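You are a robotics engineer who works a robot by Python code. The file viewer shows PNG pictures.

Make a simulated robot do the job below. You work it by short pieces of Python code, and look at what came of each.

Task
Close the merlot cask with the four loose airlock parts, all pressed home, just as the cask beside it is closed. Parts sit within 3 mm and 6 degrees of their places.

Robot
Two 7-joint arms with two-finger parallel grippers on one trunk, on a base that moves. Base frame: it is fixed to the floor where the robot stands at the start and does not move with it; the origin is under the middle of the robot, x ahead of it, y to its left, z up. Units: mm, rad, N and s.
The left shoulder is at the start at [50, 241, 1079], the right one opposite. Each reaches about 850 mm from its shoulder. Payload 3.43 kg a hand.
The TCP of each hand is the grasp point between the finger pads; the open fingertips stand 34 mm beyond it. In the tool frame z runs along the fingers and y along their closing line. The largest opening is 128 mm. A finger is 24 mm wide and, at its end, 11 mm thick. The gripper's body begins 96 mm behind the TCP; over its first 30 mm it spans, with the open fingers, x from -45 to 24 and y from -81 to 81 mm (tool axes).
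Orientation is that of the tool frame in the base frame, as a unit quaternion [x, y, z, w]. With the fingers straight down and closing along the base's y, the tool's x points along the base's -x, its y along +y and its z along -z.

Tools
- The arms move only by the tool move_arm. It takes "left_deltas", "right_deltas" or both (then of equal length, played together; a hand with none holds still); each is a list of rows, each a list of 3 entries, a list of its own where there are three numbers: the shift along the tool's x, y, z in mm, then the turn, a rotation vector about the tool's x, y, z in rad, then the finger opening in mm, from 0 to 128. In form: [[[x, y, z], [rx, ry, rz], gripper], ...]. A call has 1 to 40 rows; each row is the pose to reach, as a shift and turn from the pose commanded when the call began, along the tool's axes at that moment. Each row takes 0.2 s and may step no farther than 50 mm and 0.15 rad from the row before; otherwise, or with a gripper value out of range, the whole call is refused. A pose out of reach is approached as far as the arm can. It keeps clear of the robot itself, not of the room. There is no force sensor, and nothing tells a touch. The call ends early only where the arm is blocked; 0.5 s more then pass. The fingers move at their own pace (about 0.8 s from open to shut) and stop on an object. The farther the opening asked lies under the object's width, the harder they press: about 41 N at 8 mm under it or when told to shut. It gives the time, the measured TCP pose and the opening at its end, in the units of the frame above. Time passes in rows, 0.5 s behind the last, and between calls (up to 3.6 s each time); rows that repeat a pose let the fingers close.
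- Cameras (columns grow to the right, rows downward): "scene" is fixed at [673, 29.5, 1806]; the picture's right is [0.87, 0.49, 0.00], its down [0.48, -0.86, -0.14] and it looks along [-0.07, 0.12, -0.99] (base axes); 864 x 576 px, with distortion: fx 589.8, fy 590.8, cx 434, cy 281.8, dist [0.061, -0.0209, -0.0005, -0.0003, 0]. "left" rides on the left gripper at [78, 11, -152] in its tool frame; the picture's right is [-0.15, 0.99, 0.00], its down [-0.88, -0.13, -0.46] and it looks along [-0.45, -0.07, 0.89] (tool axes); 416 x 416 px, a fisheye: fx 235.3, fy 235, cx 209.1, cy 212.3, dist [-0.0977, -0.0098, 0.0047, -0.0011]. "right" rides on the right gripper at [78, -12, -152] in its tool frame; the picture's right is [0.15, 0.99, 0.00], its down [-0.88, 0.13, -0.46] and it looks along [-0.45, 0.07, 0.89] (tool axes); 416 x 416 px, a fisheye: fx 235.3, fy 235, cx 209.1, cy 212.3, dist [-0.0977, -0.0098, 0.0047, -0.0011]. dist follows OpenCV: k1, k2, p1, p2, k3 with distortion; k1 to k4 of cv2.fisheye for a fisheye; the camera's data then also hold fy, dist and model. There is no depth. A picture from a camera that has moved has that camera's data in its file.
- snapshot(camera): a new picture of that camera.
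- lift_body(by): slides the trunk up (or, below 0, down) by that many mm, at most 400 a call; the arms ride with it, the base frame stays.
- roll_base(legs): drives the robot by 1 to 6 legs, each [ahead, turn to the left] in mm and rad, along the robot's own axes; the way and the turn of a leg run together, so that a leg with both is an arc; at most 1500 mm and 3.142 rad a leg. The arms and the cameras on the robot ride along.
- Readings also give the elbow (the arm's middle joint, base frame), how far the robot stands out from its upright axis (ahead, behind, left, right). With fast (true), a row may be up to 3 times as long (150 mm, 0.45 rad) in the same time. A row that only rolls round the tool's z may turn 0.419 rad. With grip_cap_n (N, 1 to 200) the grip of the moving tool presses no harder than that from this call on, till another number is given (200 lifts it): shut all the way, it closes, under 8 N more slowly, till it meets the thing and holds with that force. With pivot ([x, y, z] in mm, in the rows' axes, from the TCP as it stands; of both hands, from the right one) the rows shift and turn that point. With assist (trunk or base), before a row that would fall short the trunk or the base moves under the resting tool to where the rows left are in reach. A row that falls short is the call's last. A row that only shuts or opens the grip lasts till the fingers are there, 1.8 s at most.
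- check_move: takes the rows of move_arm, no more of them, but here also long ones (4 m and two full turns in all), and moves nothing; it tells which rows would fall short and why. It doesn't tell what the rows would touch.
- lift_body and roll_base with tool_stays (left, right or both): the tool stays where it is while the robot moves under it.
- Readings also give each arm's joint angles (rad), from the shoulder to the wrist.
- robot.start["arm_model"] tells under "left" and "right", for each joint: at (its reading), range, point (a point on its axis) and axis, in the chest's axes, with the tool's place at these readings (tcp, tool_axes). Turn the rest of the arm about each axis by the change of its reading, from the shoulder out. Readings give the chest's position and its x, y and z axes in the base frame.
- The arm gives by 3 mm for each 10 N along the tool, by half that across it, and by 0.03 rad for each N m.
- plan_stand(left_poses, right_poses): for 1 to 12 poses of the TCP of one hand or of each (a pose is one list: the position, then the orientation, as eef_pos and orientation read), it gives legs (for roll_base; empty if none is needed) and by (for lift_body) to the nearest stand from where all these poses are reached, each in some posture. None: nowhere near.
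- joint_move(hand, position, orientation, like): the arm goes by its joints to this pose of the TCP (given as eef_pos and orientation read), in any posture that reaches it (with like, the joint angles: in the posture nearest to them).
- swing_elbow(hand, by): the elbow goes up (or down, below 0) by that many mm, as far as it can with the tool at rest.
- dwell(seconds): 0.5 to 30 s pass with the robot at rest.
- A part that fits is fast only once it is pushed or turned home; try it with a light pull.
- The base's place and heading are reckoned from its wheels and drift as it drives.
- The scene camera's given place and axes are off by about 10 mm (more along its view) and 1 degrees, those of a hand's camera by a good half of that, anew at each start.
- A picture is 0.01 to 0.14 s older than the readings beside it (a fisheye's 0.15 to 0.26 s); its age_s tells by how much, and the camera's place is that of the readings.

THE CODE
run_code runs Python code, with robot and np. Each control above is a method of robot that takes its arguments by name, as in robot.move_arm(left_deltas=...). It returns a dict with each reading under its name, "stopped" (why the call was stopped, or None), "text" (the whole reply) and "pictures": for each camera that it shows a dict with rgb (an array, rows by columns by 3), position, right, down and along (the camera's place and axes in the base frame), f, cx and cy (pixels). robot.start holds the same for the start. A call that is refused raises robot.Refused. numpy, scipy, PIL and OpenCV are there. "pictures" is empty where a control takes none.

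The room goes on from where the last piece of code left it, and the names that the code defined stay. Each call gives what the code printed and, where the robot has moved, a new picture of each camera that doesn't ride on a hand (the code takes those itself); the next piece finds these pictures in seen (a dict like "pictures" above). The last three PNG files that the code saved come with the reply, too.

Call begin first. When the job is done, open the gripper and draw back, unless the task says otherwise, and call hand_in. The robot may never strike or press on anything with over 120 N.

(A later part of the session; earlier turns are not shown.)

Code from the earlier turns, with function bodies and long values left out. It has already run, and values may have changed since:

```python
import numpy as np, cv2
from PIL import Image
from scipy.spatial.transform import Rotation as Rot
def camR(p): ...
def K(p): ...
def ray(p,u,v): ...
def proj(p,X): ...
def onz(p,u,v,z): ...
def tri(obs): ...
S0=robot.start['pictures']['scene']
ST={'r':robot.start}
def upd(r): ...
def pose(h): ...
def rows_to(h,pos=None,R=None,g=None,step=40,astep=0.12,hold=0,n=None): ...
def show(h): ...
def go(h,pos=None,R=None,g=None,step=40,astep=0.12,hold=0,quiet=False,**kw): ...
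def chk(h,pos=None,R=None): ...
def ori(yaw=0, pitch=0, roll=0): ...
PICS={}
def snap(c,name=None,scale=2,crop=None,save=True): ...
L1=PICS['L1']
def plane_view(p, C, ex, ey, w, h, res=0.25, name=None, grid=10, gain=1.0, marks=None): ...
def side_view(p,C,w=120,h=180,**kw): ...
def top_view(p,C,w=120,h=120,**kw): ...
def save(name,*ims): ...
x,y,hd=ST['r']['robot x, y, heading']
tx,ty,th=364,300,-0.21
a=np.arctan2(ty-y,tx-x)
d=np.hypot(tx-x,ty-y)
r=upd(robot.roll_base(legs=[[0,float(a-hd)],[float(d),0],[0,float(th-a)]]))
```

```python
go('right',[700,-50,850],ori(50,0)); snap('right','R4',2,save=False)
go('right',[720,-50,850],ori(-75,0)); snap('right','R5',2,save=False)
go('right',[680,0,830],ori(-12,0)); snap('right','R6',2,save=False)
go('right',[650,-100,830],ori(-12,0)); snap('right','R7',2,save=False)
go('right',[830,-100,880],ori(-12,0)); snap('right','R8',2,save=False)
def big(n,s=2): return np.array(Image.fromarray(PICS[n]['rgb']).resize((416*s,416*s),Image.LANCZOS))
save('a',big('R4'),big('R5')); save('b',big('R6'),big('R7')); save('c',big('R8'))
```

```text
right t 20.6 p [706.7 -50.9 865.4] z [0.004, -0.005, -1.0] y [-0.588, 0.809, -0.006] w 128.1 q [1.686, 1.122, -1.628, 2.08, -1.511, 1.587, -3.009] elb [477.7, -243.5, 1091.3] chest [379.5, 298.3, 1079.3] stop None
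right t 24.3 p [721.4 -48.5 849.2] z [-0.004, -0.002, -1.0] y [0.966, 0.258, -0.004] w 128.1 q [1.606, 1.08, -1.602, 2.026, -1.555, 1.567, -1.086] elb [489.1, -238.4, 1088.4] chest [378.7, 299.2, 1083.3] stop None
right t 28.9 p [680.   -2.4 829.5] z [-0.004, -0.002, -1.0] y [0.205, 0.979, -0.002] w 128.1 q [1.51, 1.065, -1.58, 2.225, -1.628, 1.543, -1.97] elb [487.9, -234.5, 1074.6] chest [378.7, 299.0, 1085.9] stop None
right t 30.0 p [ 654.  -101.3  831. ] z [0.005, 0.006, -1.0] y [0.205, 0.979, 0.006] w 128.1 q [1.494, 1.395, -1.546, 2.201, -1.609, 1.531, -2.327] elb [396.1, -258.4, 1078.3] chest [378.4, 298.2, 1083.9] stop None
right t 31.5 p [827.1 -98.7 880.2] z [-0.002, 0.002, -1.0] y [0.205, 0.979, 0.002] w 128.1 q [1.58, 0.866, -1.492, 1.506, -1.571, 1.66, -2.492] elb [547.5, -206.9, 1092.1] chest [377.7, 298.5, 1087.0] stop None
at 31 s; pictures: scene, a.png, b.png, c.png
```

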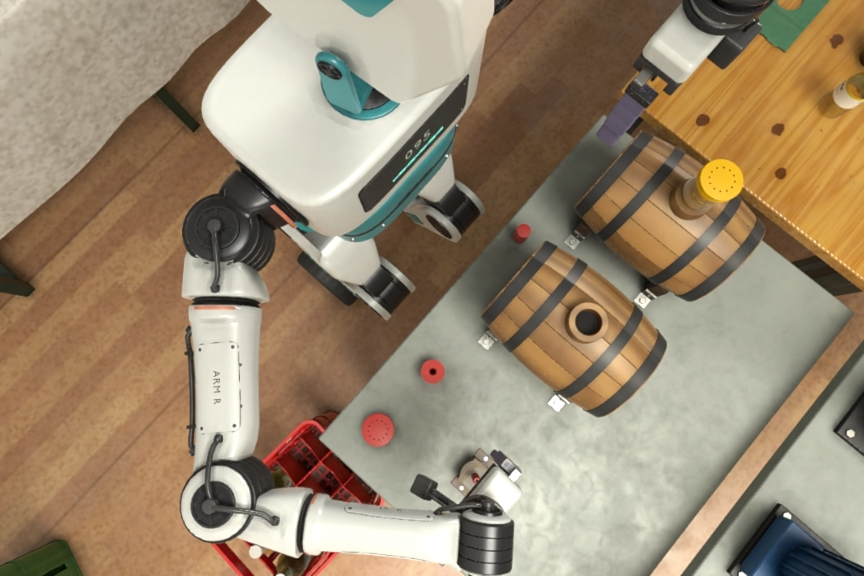

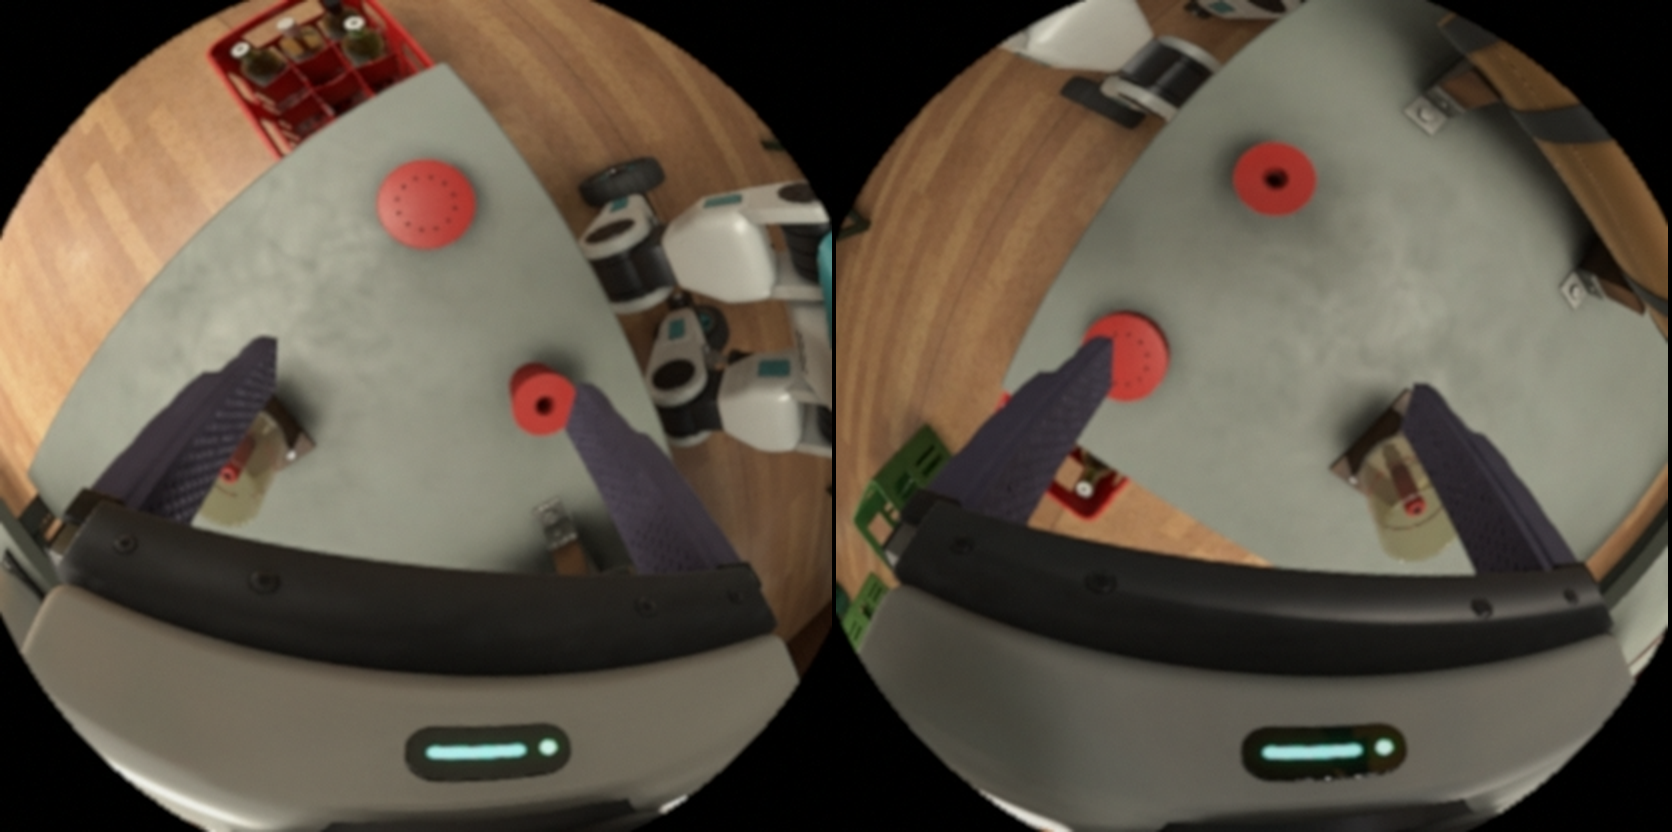

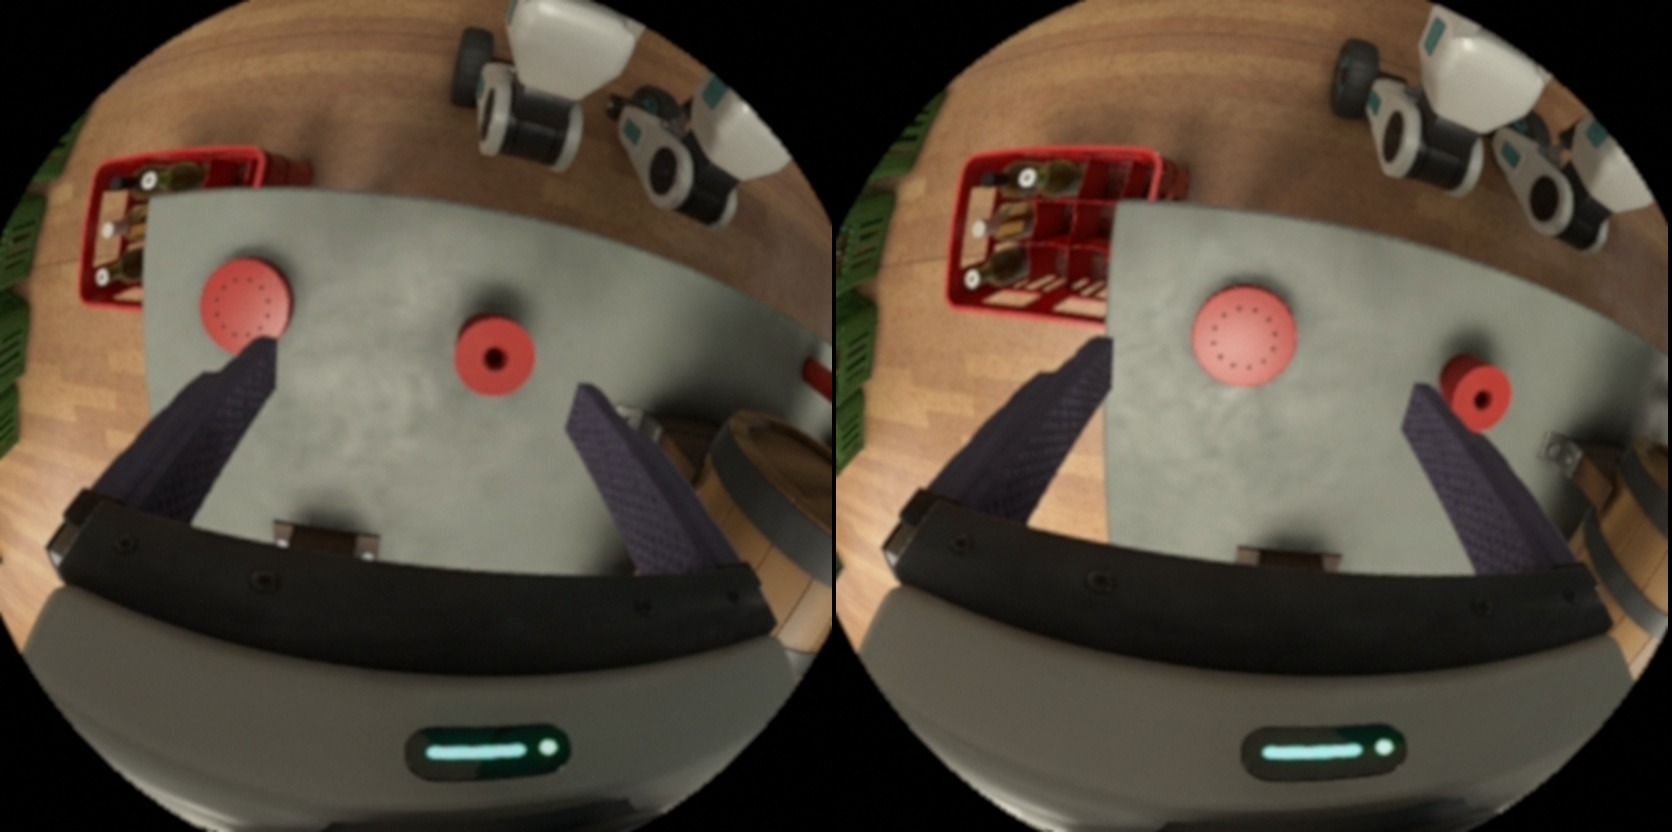

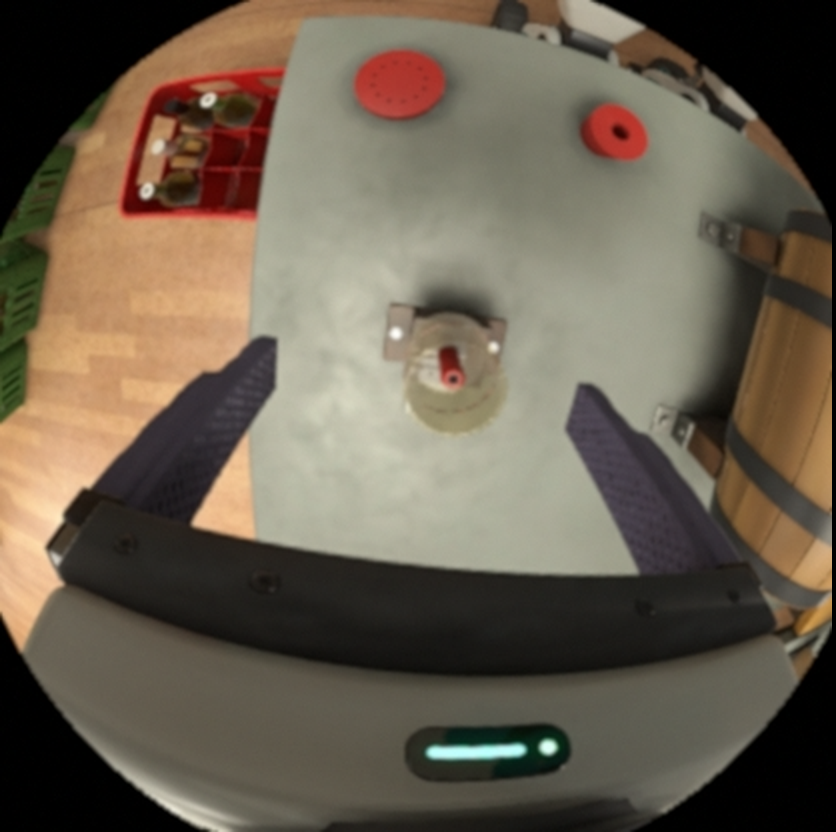

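```python
from scipy.optimize import least_squares
def blob(p,u,v,r=3,kind='dark'):
    im=p['rgb'].astype(float)
    f={'dark':-im[...,0],'white':im.min(2),'red':im[...,0]-im[...,1]}[kind]
    for it in range(6):
        u0,v0=int(round(u)),int(round(v)); R_=int(np.ceil(r))+1
        yy,xx=np.mgrid[v0-R_:v0+R_+1,u0-R_:u0+R_+1]
        w=f[yy,xx]; m=np.hypot(xx-u,yy-v)<=r+0.5
        lo=np.percentile(w[m],25); hi=w[m].max(); w=np.clip(w-(lo+0.3*(hi-lo)),0,None)*m
        u,v=(w*xx).sum()/w.sum(),(w*yy).sum()/w.sum()
    return u,v
man={
'bung':{'R1':(272,171),'R2':(414,167),'R3':(549,234),'R4':(544,405),'R5':(1276-836,178),'R6':(494,358),'R7':(1482-836,400),'R8':(620,132)},
'b1':{'R2':(283,316),'R3':(356,418),'R8':(396,333),'R6':(283,543)},
'b2':{'R2':(342,322),'R3':(435,427),'R8':(494,347),'R4':(292,455),'R1':(224,311)},
'k1':{'R2':(186,136),'R3':(195,146),'R4':(353,23),'R6':(149,180),'R7':(1027-836,177),'R8':(208,100)},
'k2':{'R2':(140,212),'R3':(144,235),'R4':(240,50),'R6':(102,277),'R7':(972-836,278),'R8':(147,191),'R5':(1085-836,489)},
'tube':{'R3':(392,469),'R5':(1415-836,507),'R8':(453,379)},
}
OBS=[]
for k,d in man.items():
    for n,(U,V) in d.items():
        kind={'bung':'dark','tube':'dark'}.get(k,'white'); r={'bung':6,'tube':1.5}.get(k,3.5)
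        u,v=(U-0.5)/2,(V-0.5)/2
        if k!='tube': u,v=blob(PICS[n],u,v,r,kind)
        OBS.append((k,n,u,v))
# cap centre by its ring of holes / red disc
for n,(U,V) in {'R1':(177,176),'R2':(279,157),'R3':(349,197),'R4':(426,203),'R7':(1244-836,338),'R8':(400,83),'R6':(244,307)}.items():
    OBS.append(('cap',n,(U-0.5)/2,(V-0.5)/2))
for n,(U,V) in {'R1':(462,351),'R2':(690,399)}.items(): OBS.append(('hole',n,(U-0.5)/2,(V-0.5)/2))
for n,(U,V) in {'R2':(224,109),'R3':(262,117),'R4':(443,63),'R6':(149,198),'R7':(1116-836,201),'R8':(303,18)}.items(): OBS.append(('corner',n,(U-0.5)/2,(V-0.5)/2))
CAL={'left':np.zeros(6),'right':np.zeros(6),'scene':np.zeros(6)}
def corr(p,c=None,e=None):
    if c is None: c=CAL[p['cam']]
    q=dict(p); Rm=camR(p); U_,_,Vt=np.linalg.svd(Rm); Rm=U_@Vt
    pos=p['position']+Rm@c[:3]; Rm=Rm@Rot.from_rotvec(c[3:]).as_matrix()
    if e is not None:
        E=Rot.from_rotvec(e[3:]).as_matrix(); pos=p['tp']+e[:3]+E@(pos-p['tp']); Rm=E@Rm
    q['position']=pos; q['right'],q['down'],q['along']=Rm.T
    return q
def ba(OBS,cams=('right',),sp=0.4,sr=0.002,verbose=True):
    keys=sorted({o[0] for o in OBS}); views=sorted({o[1] for o in OBS if PICS[o[1]]['cam']!='scene'})
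    X0=np.array([tri([(corr(PICS[n]),u,v) for k,n,u,v in OBS if k==kk])[0] for kk in keys])
    nc=len(cams)
    def un(x):
        C={c:x[6*i:6*i+6] for i,c in enumerate(cams)}
        E={n:x[6*nc+6*i:6*nc+6*i+6] for i,n in enumerate(views)}
        X=dict(zip(keys,x[6*nc+6*len(views):].reshape(-1,3))); return C,E,X
    def f(x):
        C,E,X=un(x); P={n:corr(PICS[n],C.get(PICS[n]['cam']),E.get(n)) for n in {o[1] for o in OBS}}
        r=[(proj(P[n],X[k])[0]-(u,v))/0.4 for k,n,u,v in OBS]
        for c in cams: r.append(C[c]/(np.array([4,4,4,.008,.008,.008]) if c!='scene' else np.array([25,25,25,.03,.03,.03])))
        for n in views: r.append(E[n]/np.array([sp]*3+[sr]*3))
        return np.concatenate(r)
    x0=np.concatenate([CAL[c] for c in cams]+[np.zeros(6*len(views)),X0.ravel()])
    s=least_squares(f,x0,x_scale='jac',loss='soft_l1')
    C,E,X=un(s.x); cov=np.linalg.inv(s.jac.T@s.jac); sd=np.sqrt(np.diag(cov))
    res=s.fun[:2*len(OBS)].reshape(-1,2)*0.4
    if verbose:
        for i,c in enumerate(cams): print(c,C[c][:3],C[c][3:]*1000,'sd',sd[6*i:6*i+3],sd[6*i+3:6*i+6]*1000)
        print('rms',np.sqrt((res**2).mean()),[(o[:2],np.round(r,1).tolist()) for o,r in zip(OBS,res) if np.abs(r).max()>0.8])
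        for i,k in enumerate(keys): print(k,X[k],sd[6*nc+6*len(views)+3*i:][:3])
    return C,E,X
C,E,X=ba(OBS)
for n in E: print(n,E[n][:3],E[n][3:]*1000)
```

```text
right [-6.   2.6  3.8] [ 2.7 10.6 -3.2] sd [1.4 2.9 5.5] [2.8 5.  4.7]
rms 0.7296941833852123 [(('bung', 'R2'), [1.0, 0.0]), (('bung', 'R5'), [-1.7, 0.1]), (('b1', 'R2'), [6.2, 1.0]), (('tube', 'R3'), [0.1, 0.9])]
b1 [ 832.3 -119.4  717.8] [1.7 1.1 6.8]
b2 [843.1 -52.7 724.9] [1.4 1.1 6.8]
bung [684.2  32.9 751.8] [1.  0.8 6.4]
cap [ 650.4 -106.1  725.6] [0.9 1.  6.6]
corner [ 563.4 -175.6  712.8] [1.3 1.7 6.7]
hole [844.6 212.  951.4] [1.7 1.2 6.4]
k1 [ 464.8 -448.6  289.2] [ 3.7  6.5 12.8]
k2 [ 615.1 -582.4  288.1] [ 3.   8.  12.5]
tube [838.7 -85.9 793.9] [1.7 1.  6.6]
R1 [-0.4 -0.1  0. ] [-11.2   4.5  -0.4]
R2 [1.2 1.3 0.1] [ 3.4 -4.1 -0.6]
R3 [1.1 0.7 1.3] [ 0.6 -0.5  0.3]
R4 [ 0.  -0.4 -0.1] [-1.2 -0.4  0.4]
R5 [-0.3 -0.2 -0.1] [-0.3 -0.2 50.8]
R6 [ 0.3 -0.3  0.3] [-1.3 -1.  -0.9]
R7 [-0.1  2.7 -0.3] [ 1.9  0.8 -0.6]
R8 [-3.7 -0.7 -0.6] [ 0.7  0.9 -0. ]
at 31 s; pictures: none, as the robot has not moved
```

```python
def look(h,name,pos=None,R=None,wait=0.6,**kw):
    if pos is not None or R is not None: go(h,pos,R,**kw)
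    upd(robot.dwell(seconds=wait)); return snap(h,name,save=False)
look('right','A1')
look('right','A2',[720,-50,870],ori(-80,0))
look('right','A3',[740,-60,920],ori(-12,0))
look('right','A4',[700,-50,860],ori(25,0))
chk('right',[690,-90,830],ori(50,55))
chk('right',[790,-90,880],ori(0,55))
```

```text
right t 34.4 p [719.6 -48.4 870. ] z [0.002, -0.007, -1.0] y [0.986, 0.168, 0.001] w 128.1 q [1.557, 1.082, -1.491, 2.039, -1.553, 1.637, -0.979] elb [486.2, -238.6, 1087.0] chest [378.4, 298.1, 1088.7] stop None
right t 37.5 p [739.9 -59.8 921.6] z [0.004, 0.004, -1.0] y [0.213, 0.977, 0.004] w 128.1 q [1.641, 1.044, -1.44, 1.922, -1.47, 1.735, -2.238] elb [499.0, -234.2, 1102.5] chest [380.2, 298.1, 1089.4] stop None
right t 39.6 p [700.3 -51.3 858.9] z [-0.002, -0.0, -1.0] y [-0.425, 0.905, 0.0] w 128.1 q [1.501, 1.14, -1.473, 2.105, -1.578, 1.62, -2.817] elb [471.1, -245.2, 1081.0] chest [380.1, 298.1, 1089.4] stop None
right hand would fall short: row 3, 4, 5, 6, 7, 8, 9 (row 3: joint 7 at its end (1 is at the shoulder); short by 7.0 mm and 0.122 rad; another posture of the arm reaches the last pose; with assist the robot looks for a place from which the rows are in reach)
every row is in reach
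at 40 s; pictures: scene
```

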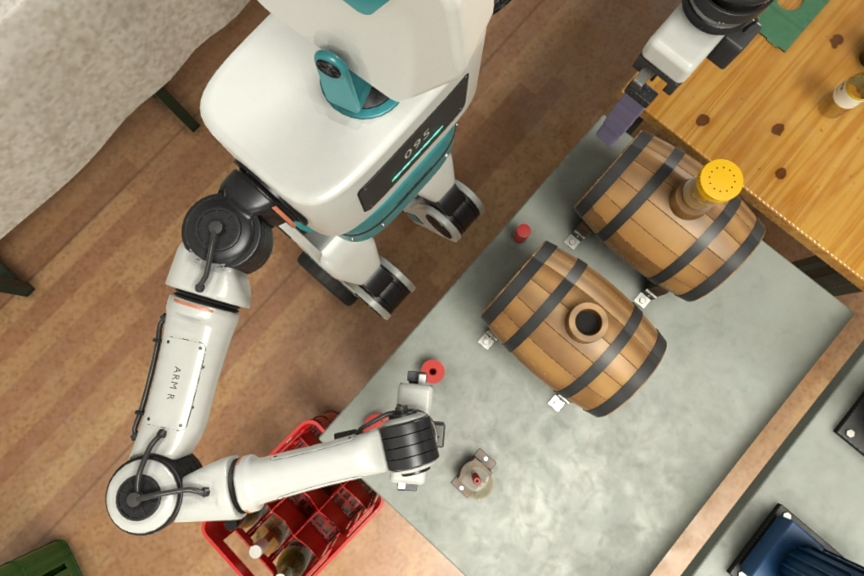

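```python
go('right',[720,-70,880],ori(-5,10))
look('right','A5',[810,-90,880],ori(0,50))
chk('right',[720,-100,800],ori(35,55))
chk('right',[700,-100,800],ori(55,55,30))
save('a',big('A1'),big('A2')); save('b',big('A3'),big('A4')); save('c',big('A5',3))
```

```text
right t 41.7 p [719.2 -70.  880.3] z [0.175, -0.018, -0.984] y [0.086, 0.996, -0.002] w 128.1 q [1.504, 1.232, -1.414, 2.166, -1.669, 1.543, -2.321] elb [444.5, -250.7, 1086.2] chest [380.1, 298.2, 1089.4] stop None
right t 43.4 p [810.5 -88.8 879.8] z [0.765, -0.002, -0.644] y [0.001, 1.0, -0.002] w 128.1 q [1.255, 1.415, -1.459, 2.274, -2.435, 0.833, -2.159] elb [383.1, -256.6, 1069.8] chest [380.1, 298.2, 1089.4] stop None
every row is in reach
right hand would fall short: row 4 (row 4: joint 7 at its end (1 is at the shoulder); short by 20.0 mm and 0.105 rad; another posture of the arm reaches the last pose; with assist the robot looks for a place from which the rows are in reach)
at 44 s; pictures: scene, a.png, b.png, c.png
```

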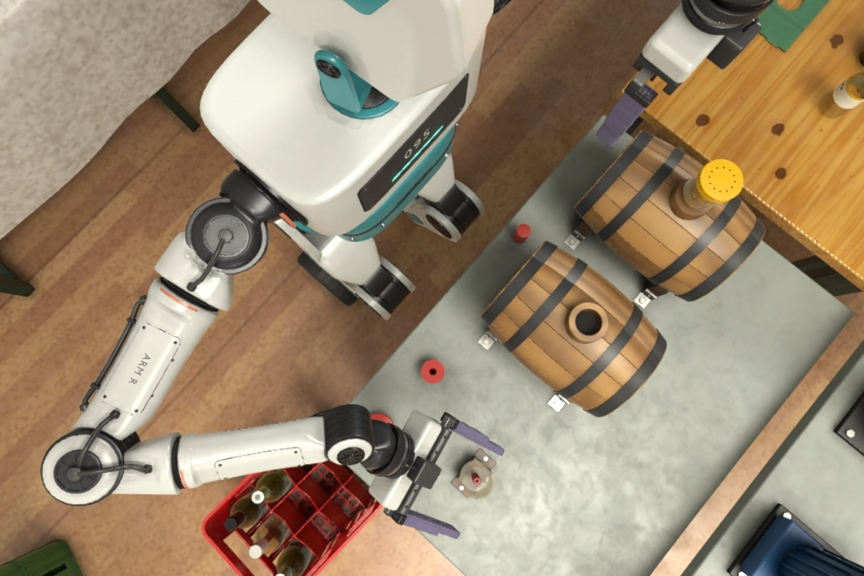

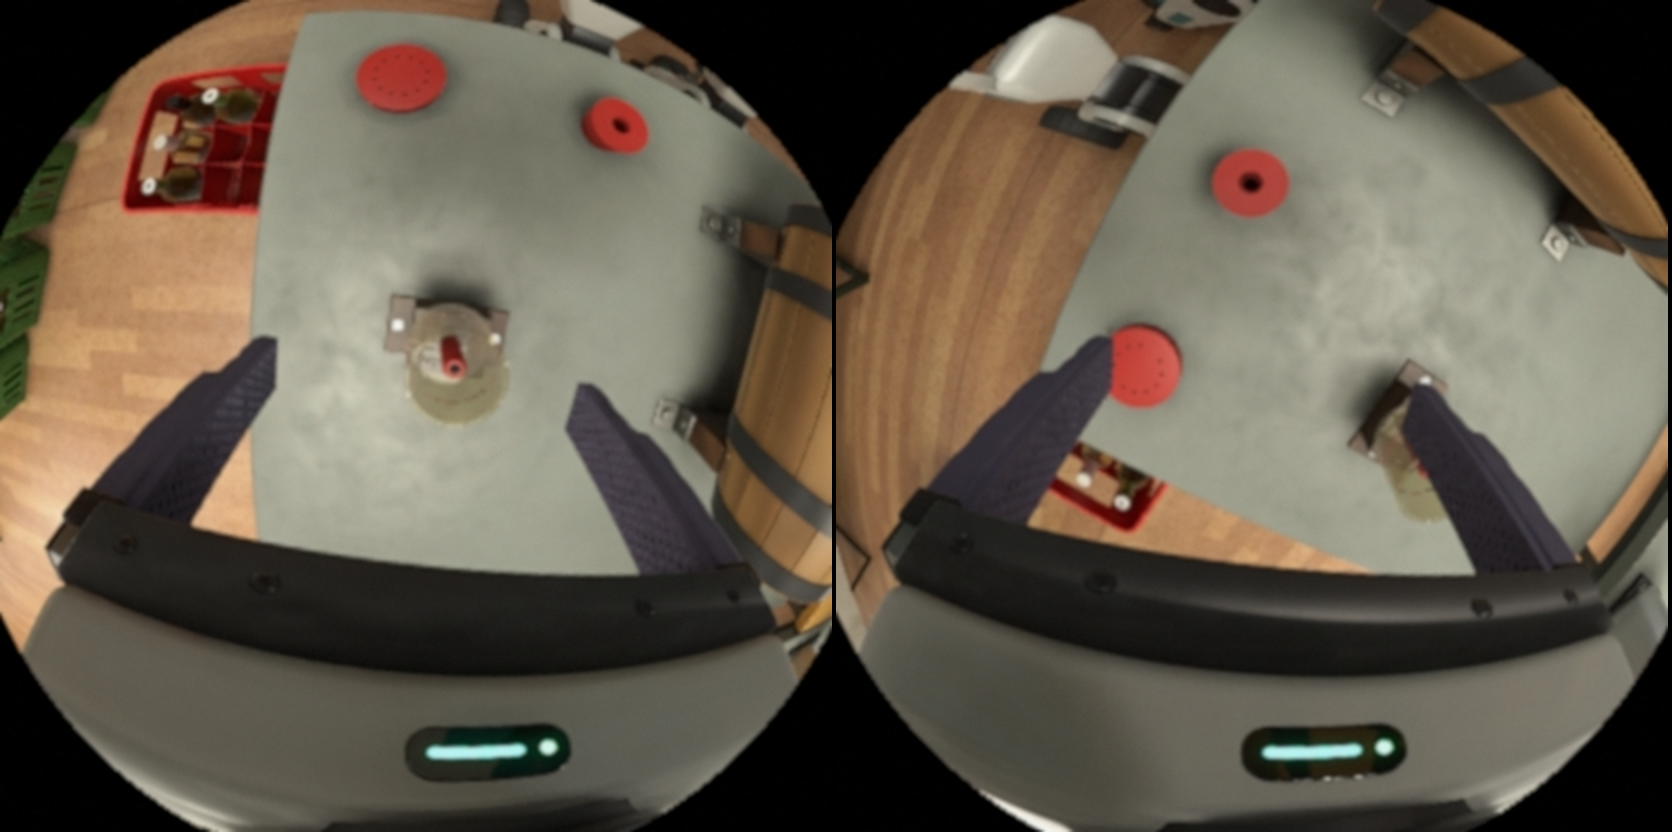

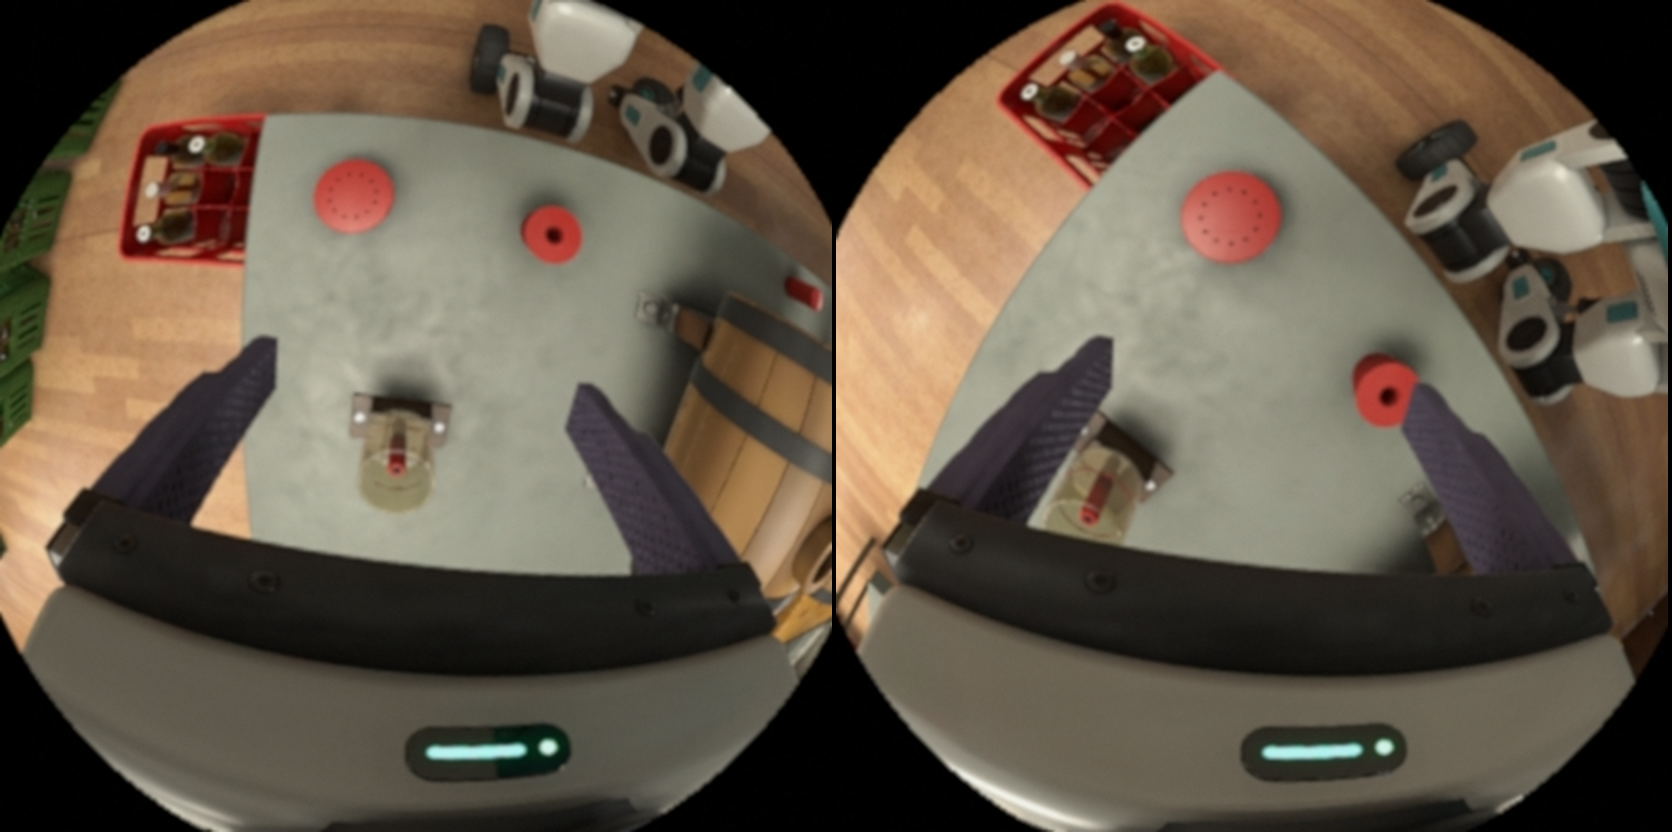

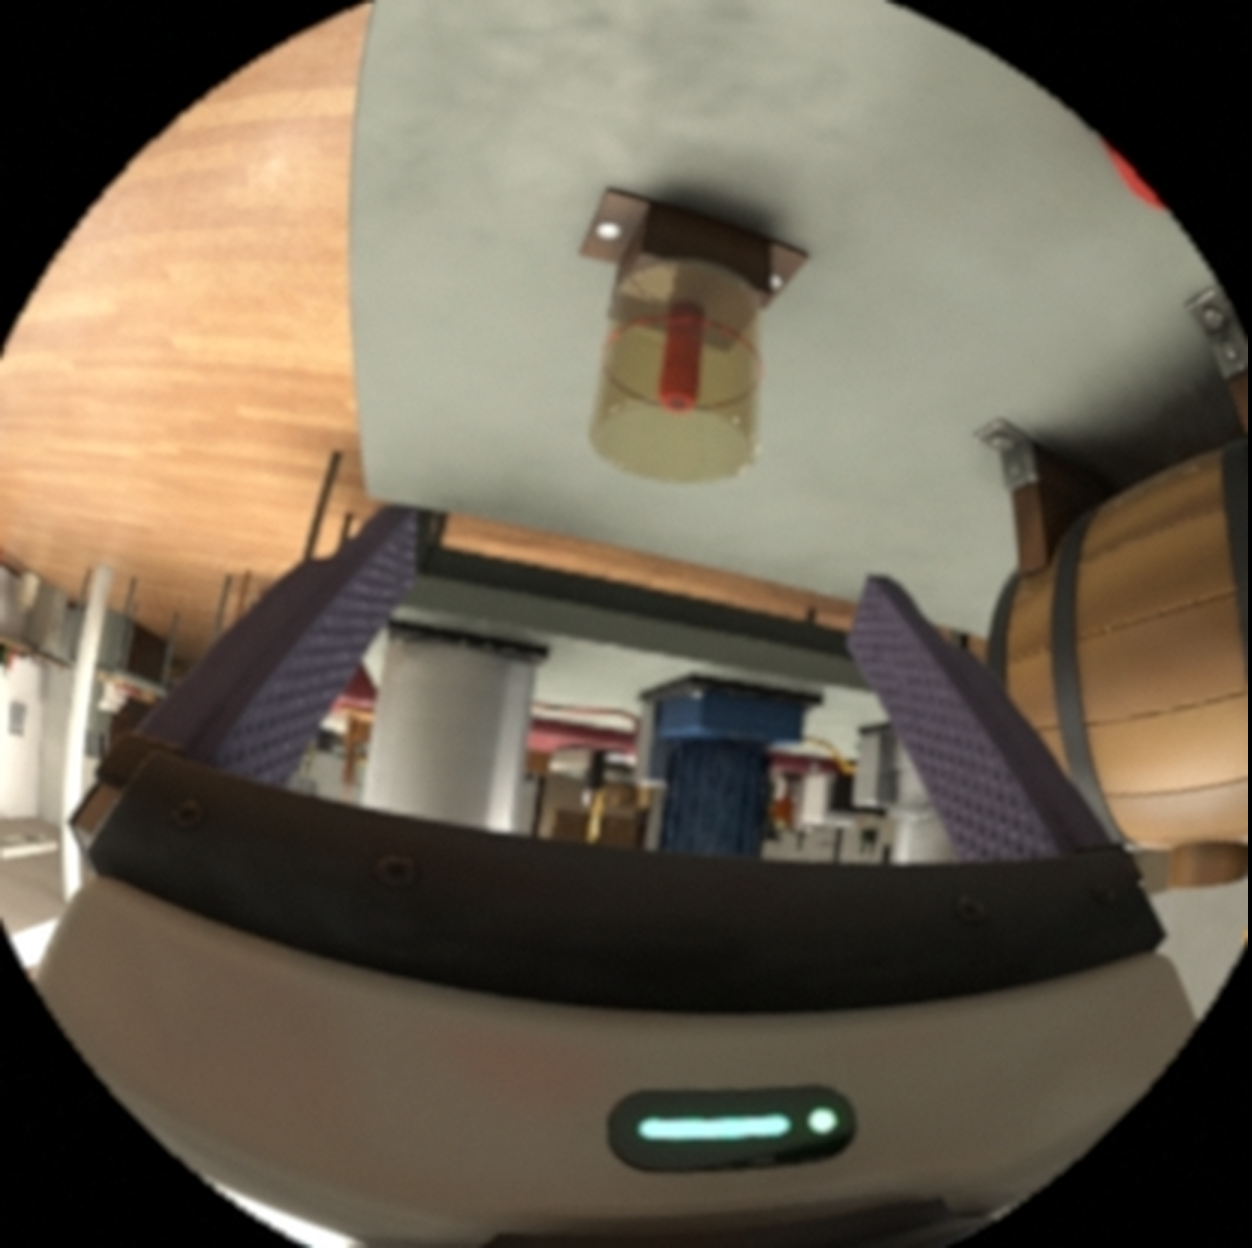

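```python
go('right',[700,-110,880],ori(35,55))
look('right','A6',[690,-100,805],ori(35,58))
look('right','A7',[720,-30,900],ori(20,35))
save('a',big('A6',3)); save('b',big('A7',3))
```

```text
right t 47.3 p [ 699.7 -113.9  879.3] z [0.673, 0.469, -0.572] y [-0.571, 0.821, 0.001] w 128.1 q [-0.113, 2.194, -0.689, 2.142, -2.384, -0.534, -2.464] elb [366.8, -208.0, 1258.2] chest [379.0, 297.9, 1088.6] stop None
right t 48.2 p [688.8 -98.8 802.1] z [0.69, 0.49, -0.532] y [-0.579, 0.815, -0.0] w 128.1 q [-0.201, 1.894, -0.702, 2.077, -2.393, -0.445, -2.7] elb [352.5, -244.4, 1174.3] chest [378.7, 298.2, 1091.1] stop None
right t 50.0 p [722.  -30.5 901.6] z [0.54, 0.19, -0.82] y [-0.336, 0.942, -0.002] w 128.1 q [-0.209, 2.403, -0.108, 2.429, -1.81, 0.19, -2.361] elb [403.5, -164.8, 1309.5] chest [377.8, 298.0, 1089.4] stop None
at 51 s; pictures: scene, a.png, b.png
```

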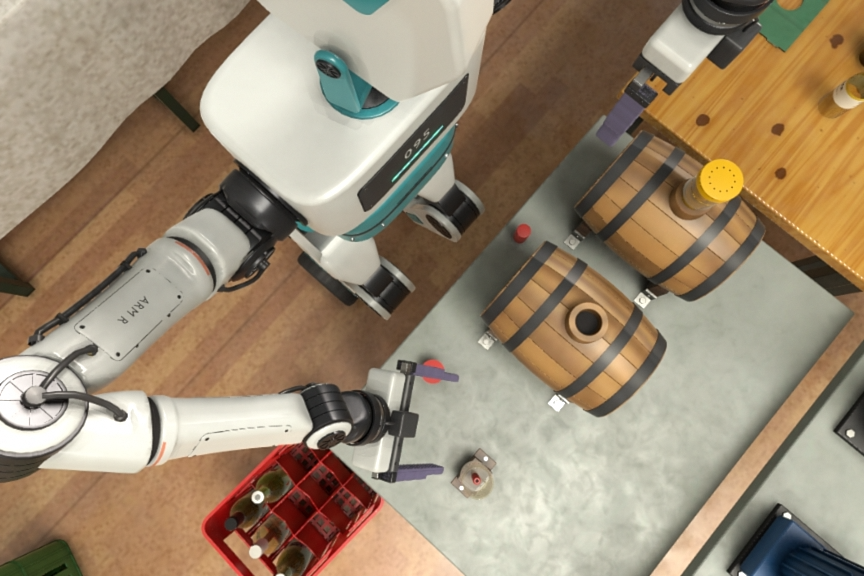

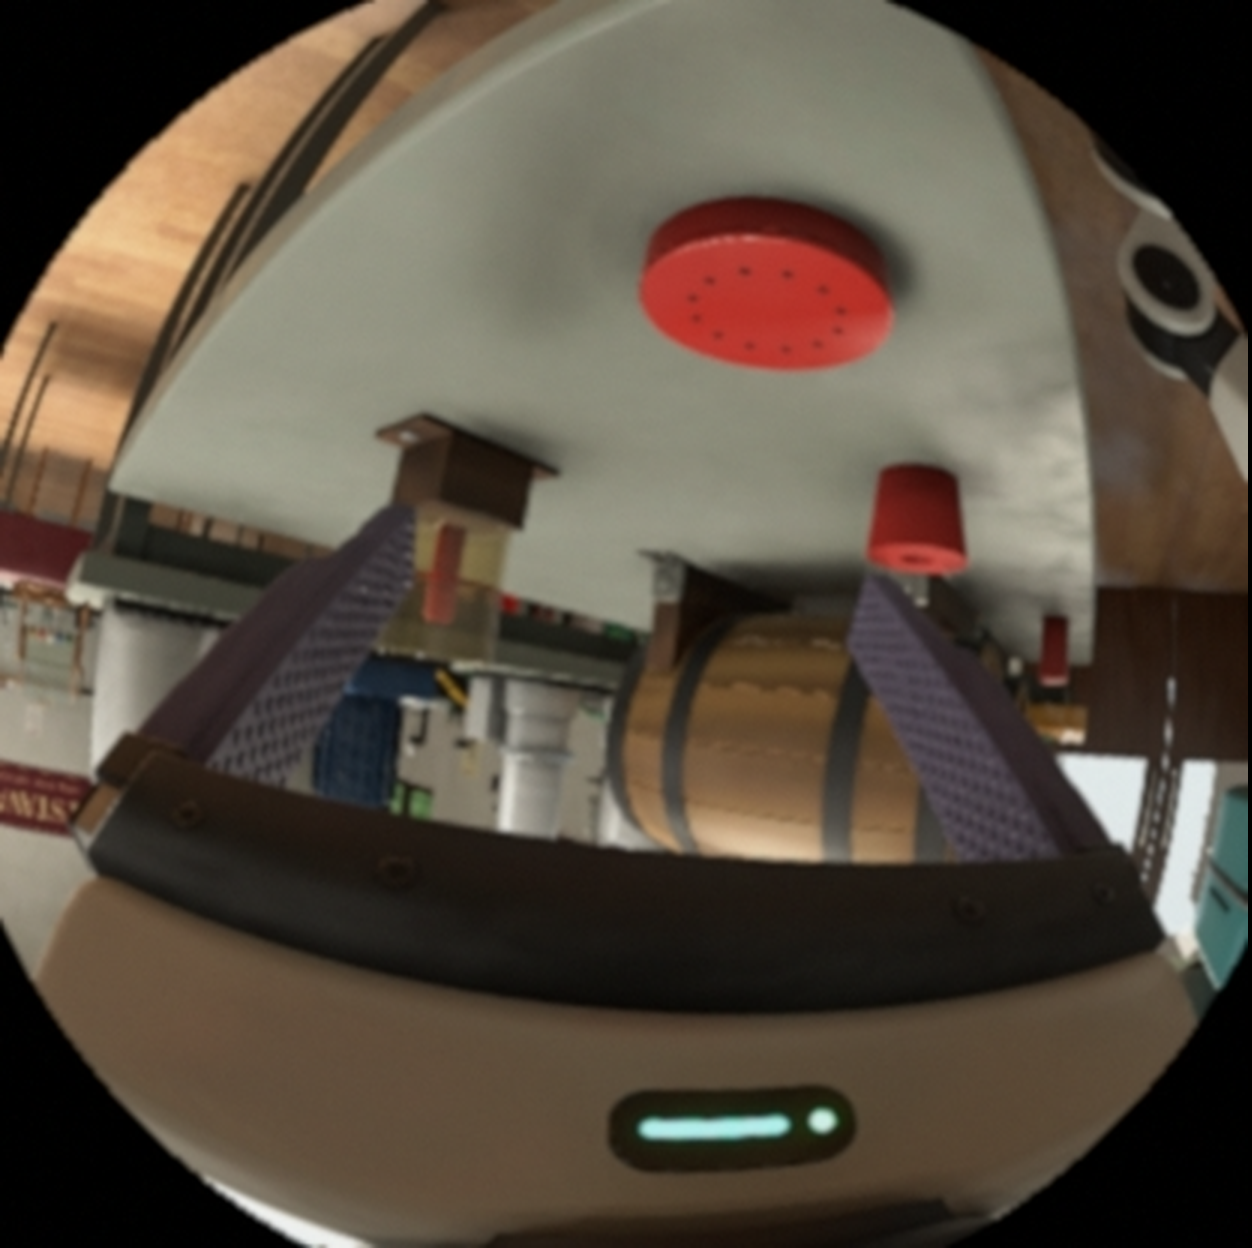

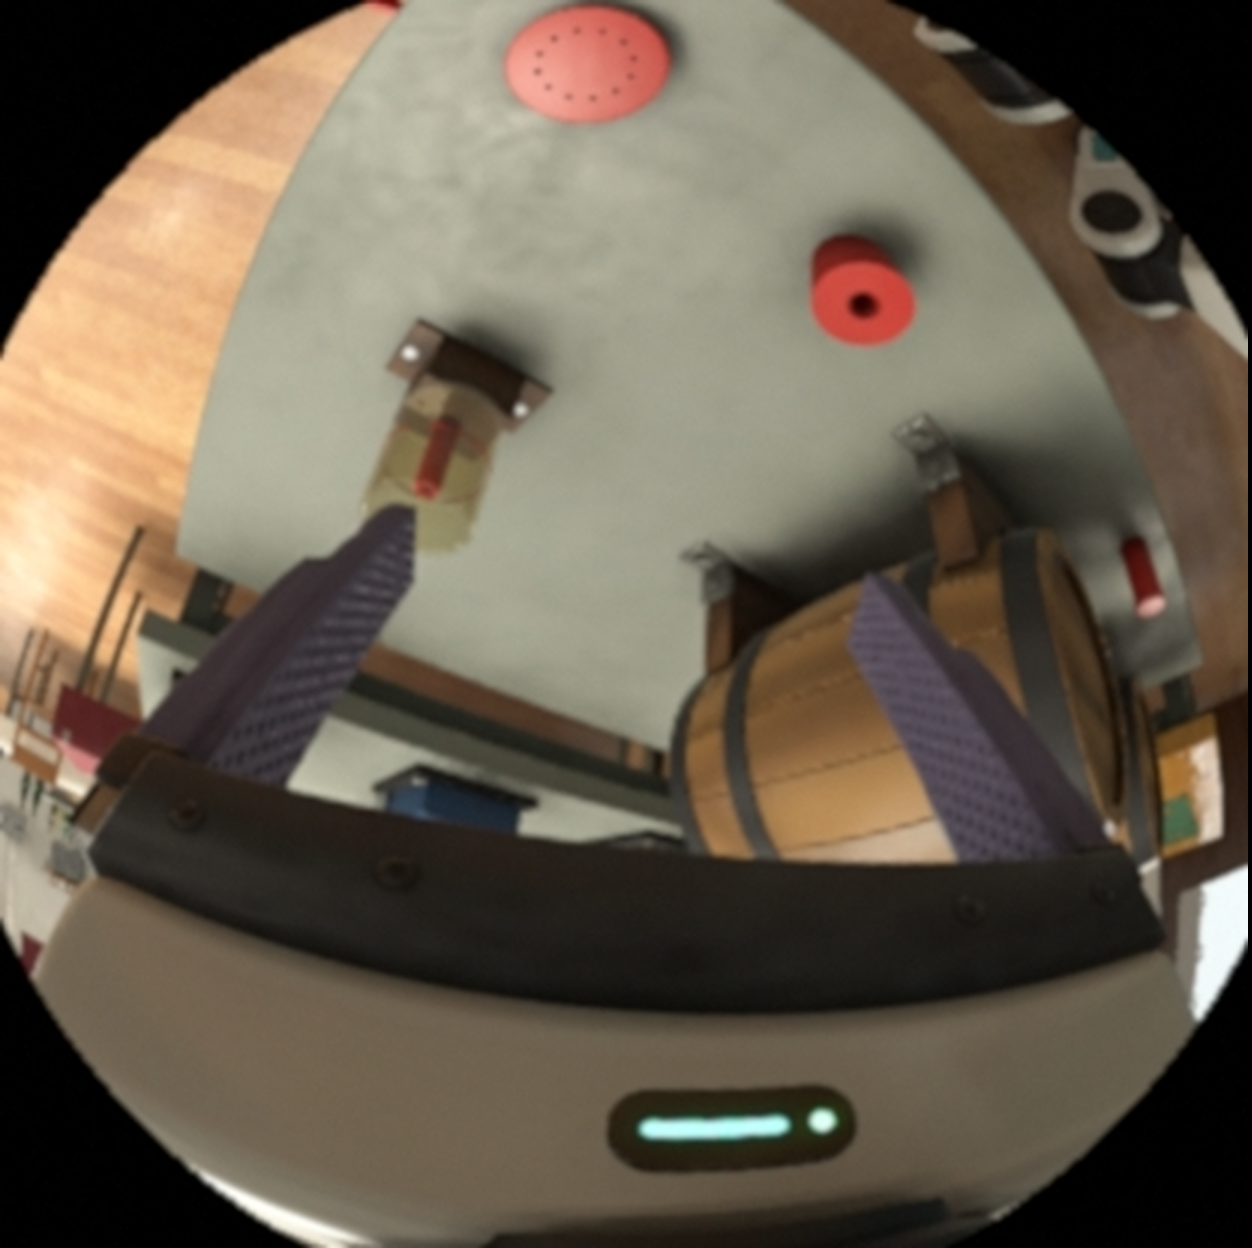

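```python
man={
'bung':{'A1':(621,125,2),'A2':(1251-836,183,2),'A3':(554,235,2),'A4':(1388-836,397,2),'A6':(916,558,3),'A7':(864,304,3)},
'b1':{'A1':(398,325,2),'A3':(360,417,2),'A5':(608,230,3),'A6':(407,436,3),'A7':(410,353,3)},
'b2':{'A1':(496,339,2),'A2':(1425-836,381,2),'A3':(439,427,2),'A4':(1151-836,486,2),'A7':(521,410,3)},
'k1':{'A1':(210,96,2),'A3':(197,145,2),'A4':(1135-836,44,2)},
'k2':{'A1':(149,187,2),'A2':(1122-836,502,2),'A3':(144,234,2),'A4':(1029-836,92,2)},
'tube':{'A1':(454,369,2),'A3':(396,468,2),'A4':(1090-836,517,2),'A5':(678,403,3)},
'pc1':{'A1':(392,294,2),'A3':(354,394,2),'A5':(609,189,3),'A6':(427,415,3),'A7':(419,320,3)},
'pc2':{'A1':(509,311,2),'A3':(452,404,2),'A4':(1174-836,471,2),'A5':(808,255,3),'A6':(559,471,3),'A7':(552,390,3)},
'farc':{'A5':(368,498,3),'A6':(111,491,3),'A7':(178,553,3)},
'corner':{'A1':(305,15,2),'A3':(266,116,2),'A4':(1221-836,71,2)},
}
OBS=[]
for k,d in man.items():
    for n,(U,V,s) in d.items():
        u,v=(U+0.5)/s-0.5,(V+0.5)/s-0.5
        if k=='bung' and n!='A6': u,v=blob(PICS[n],u,v,6,'dark')
        elif k in('b1','b2','k1','k2'): u,v=blob(PICS[n],u,v,2.5 if k[0]=='b' else 3.5,'white')
        OBS.append((k,n,u,v))
C,E,X=ba(OBS)
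for n in E: print(n,E[n][:3],E[n][3:]*1000)
CAL['right']=C['right']
def P(n): return corr(PICS[n],e=E.get(n))
```

```text
right [-5.2  1.1  6.5] [-4.8  9.7 -6.1] sd [1.1 1.  1. ] [2.8 3.2 3.1]
rms 0.268417401635139 [(('pc1', 'A6'), [-0.9, 0.1])]
b1 [ 830.9 -116.5  724.5] [0.8 0.7 1.1]
b2 [844.  -50.9 724.1] [1.1 0.7 1.9]
bung [685.3  32.7 752.1] [0.5 0.7 1.1]
corner [ 566.7 -172.9  711.5] [1.6 1.4 4. ]
farc [1130.9 -278.5  723.8] [5.6 2.4 2.4]
k1 [ 480.  -431.1  320.6] [ 5.5  8.7 17.5]
k2 [ 623.9 -557.   322.9] [ 2.7 10.7 14.6]
pc1 [ 810.5 -118.2  721.5] [0.7 0.7 1. ]
pc2 [825.7 -41.4 720.5] [0.8 0.7 1.1]
tube [837.2 -83.9 796.3] [1.1 0.7 1.2]
A1 [-0.1 -0.2 -0.1] [-1.6  0.1 -0.7]
A2 [-0.1 -0.1  0.1] [ 0.2 -0.5 -0.1]
A3 [0.3 0.1 0.1] [ 0.5 -1.4  0.1]
A4 [-0.2  0.1  0.1] [0.3 1.3 1.5]
A5 [-0.1 -0.  -0.2] [0.6 1.4 0.5]
A6 [ 0.2 -0.1 -0. ] [-0.4 -0.7 -0.3]
A7 [0.  0.1 0.1] [ 0.2 -0.7 -0.6]
at 51 s; pictures: none, as the robot has not moved
```

```python
save('a',side_view(P('A6'),[685.3,32.7,740],60,70,res=0.125,grid=5,gain=1.3),top_view(P('A2'),[685.3,32.7,752],60,70,res=0.125,grid=5),top_view(P('A7'),[685.3,32.7,752],60,70,res=0.125,grid=5))
save('b',side_view(P('A6'),[837.2,-84,770],80,120,res=0.16,grid=5,gain=1.3),side_view(P('A5'),[837.2,-84,770],80,120,res=0.16,grid=5,gain=1.3),top_view(P('A1'),[837.2,-84,810],80,120,res=0.16,grid=5))
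X_,r=tri([(P('A6'),767/3,311/3),(P('A7'),586/3,64/3),(P('A4'),(1231-836)/2,217/2),(P('A1'),400/2,77/2)]); print(X_,r)
save('c',side_view(P('A6'),X_,70,70,res=0.125,grid=5),top_view(P('A6'),X_,70,70,res=0.125,grid=5),top_view(P('A4'),X_,70,70,res=0.125,grid=5))
```

```text
[ 653.  -104.2  729.7] [0.8 0.4 0.5 1.2]
at 51 s; pictures: a.png, b.png, c.png
```

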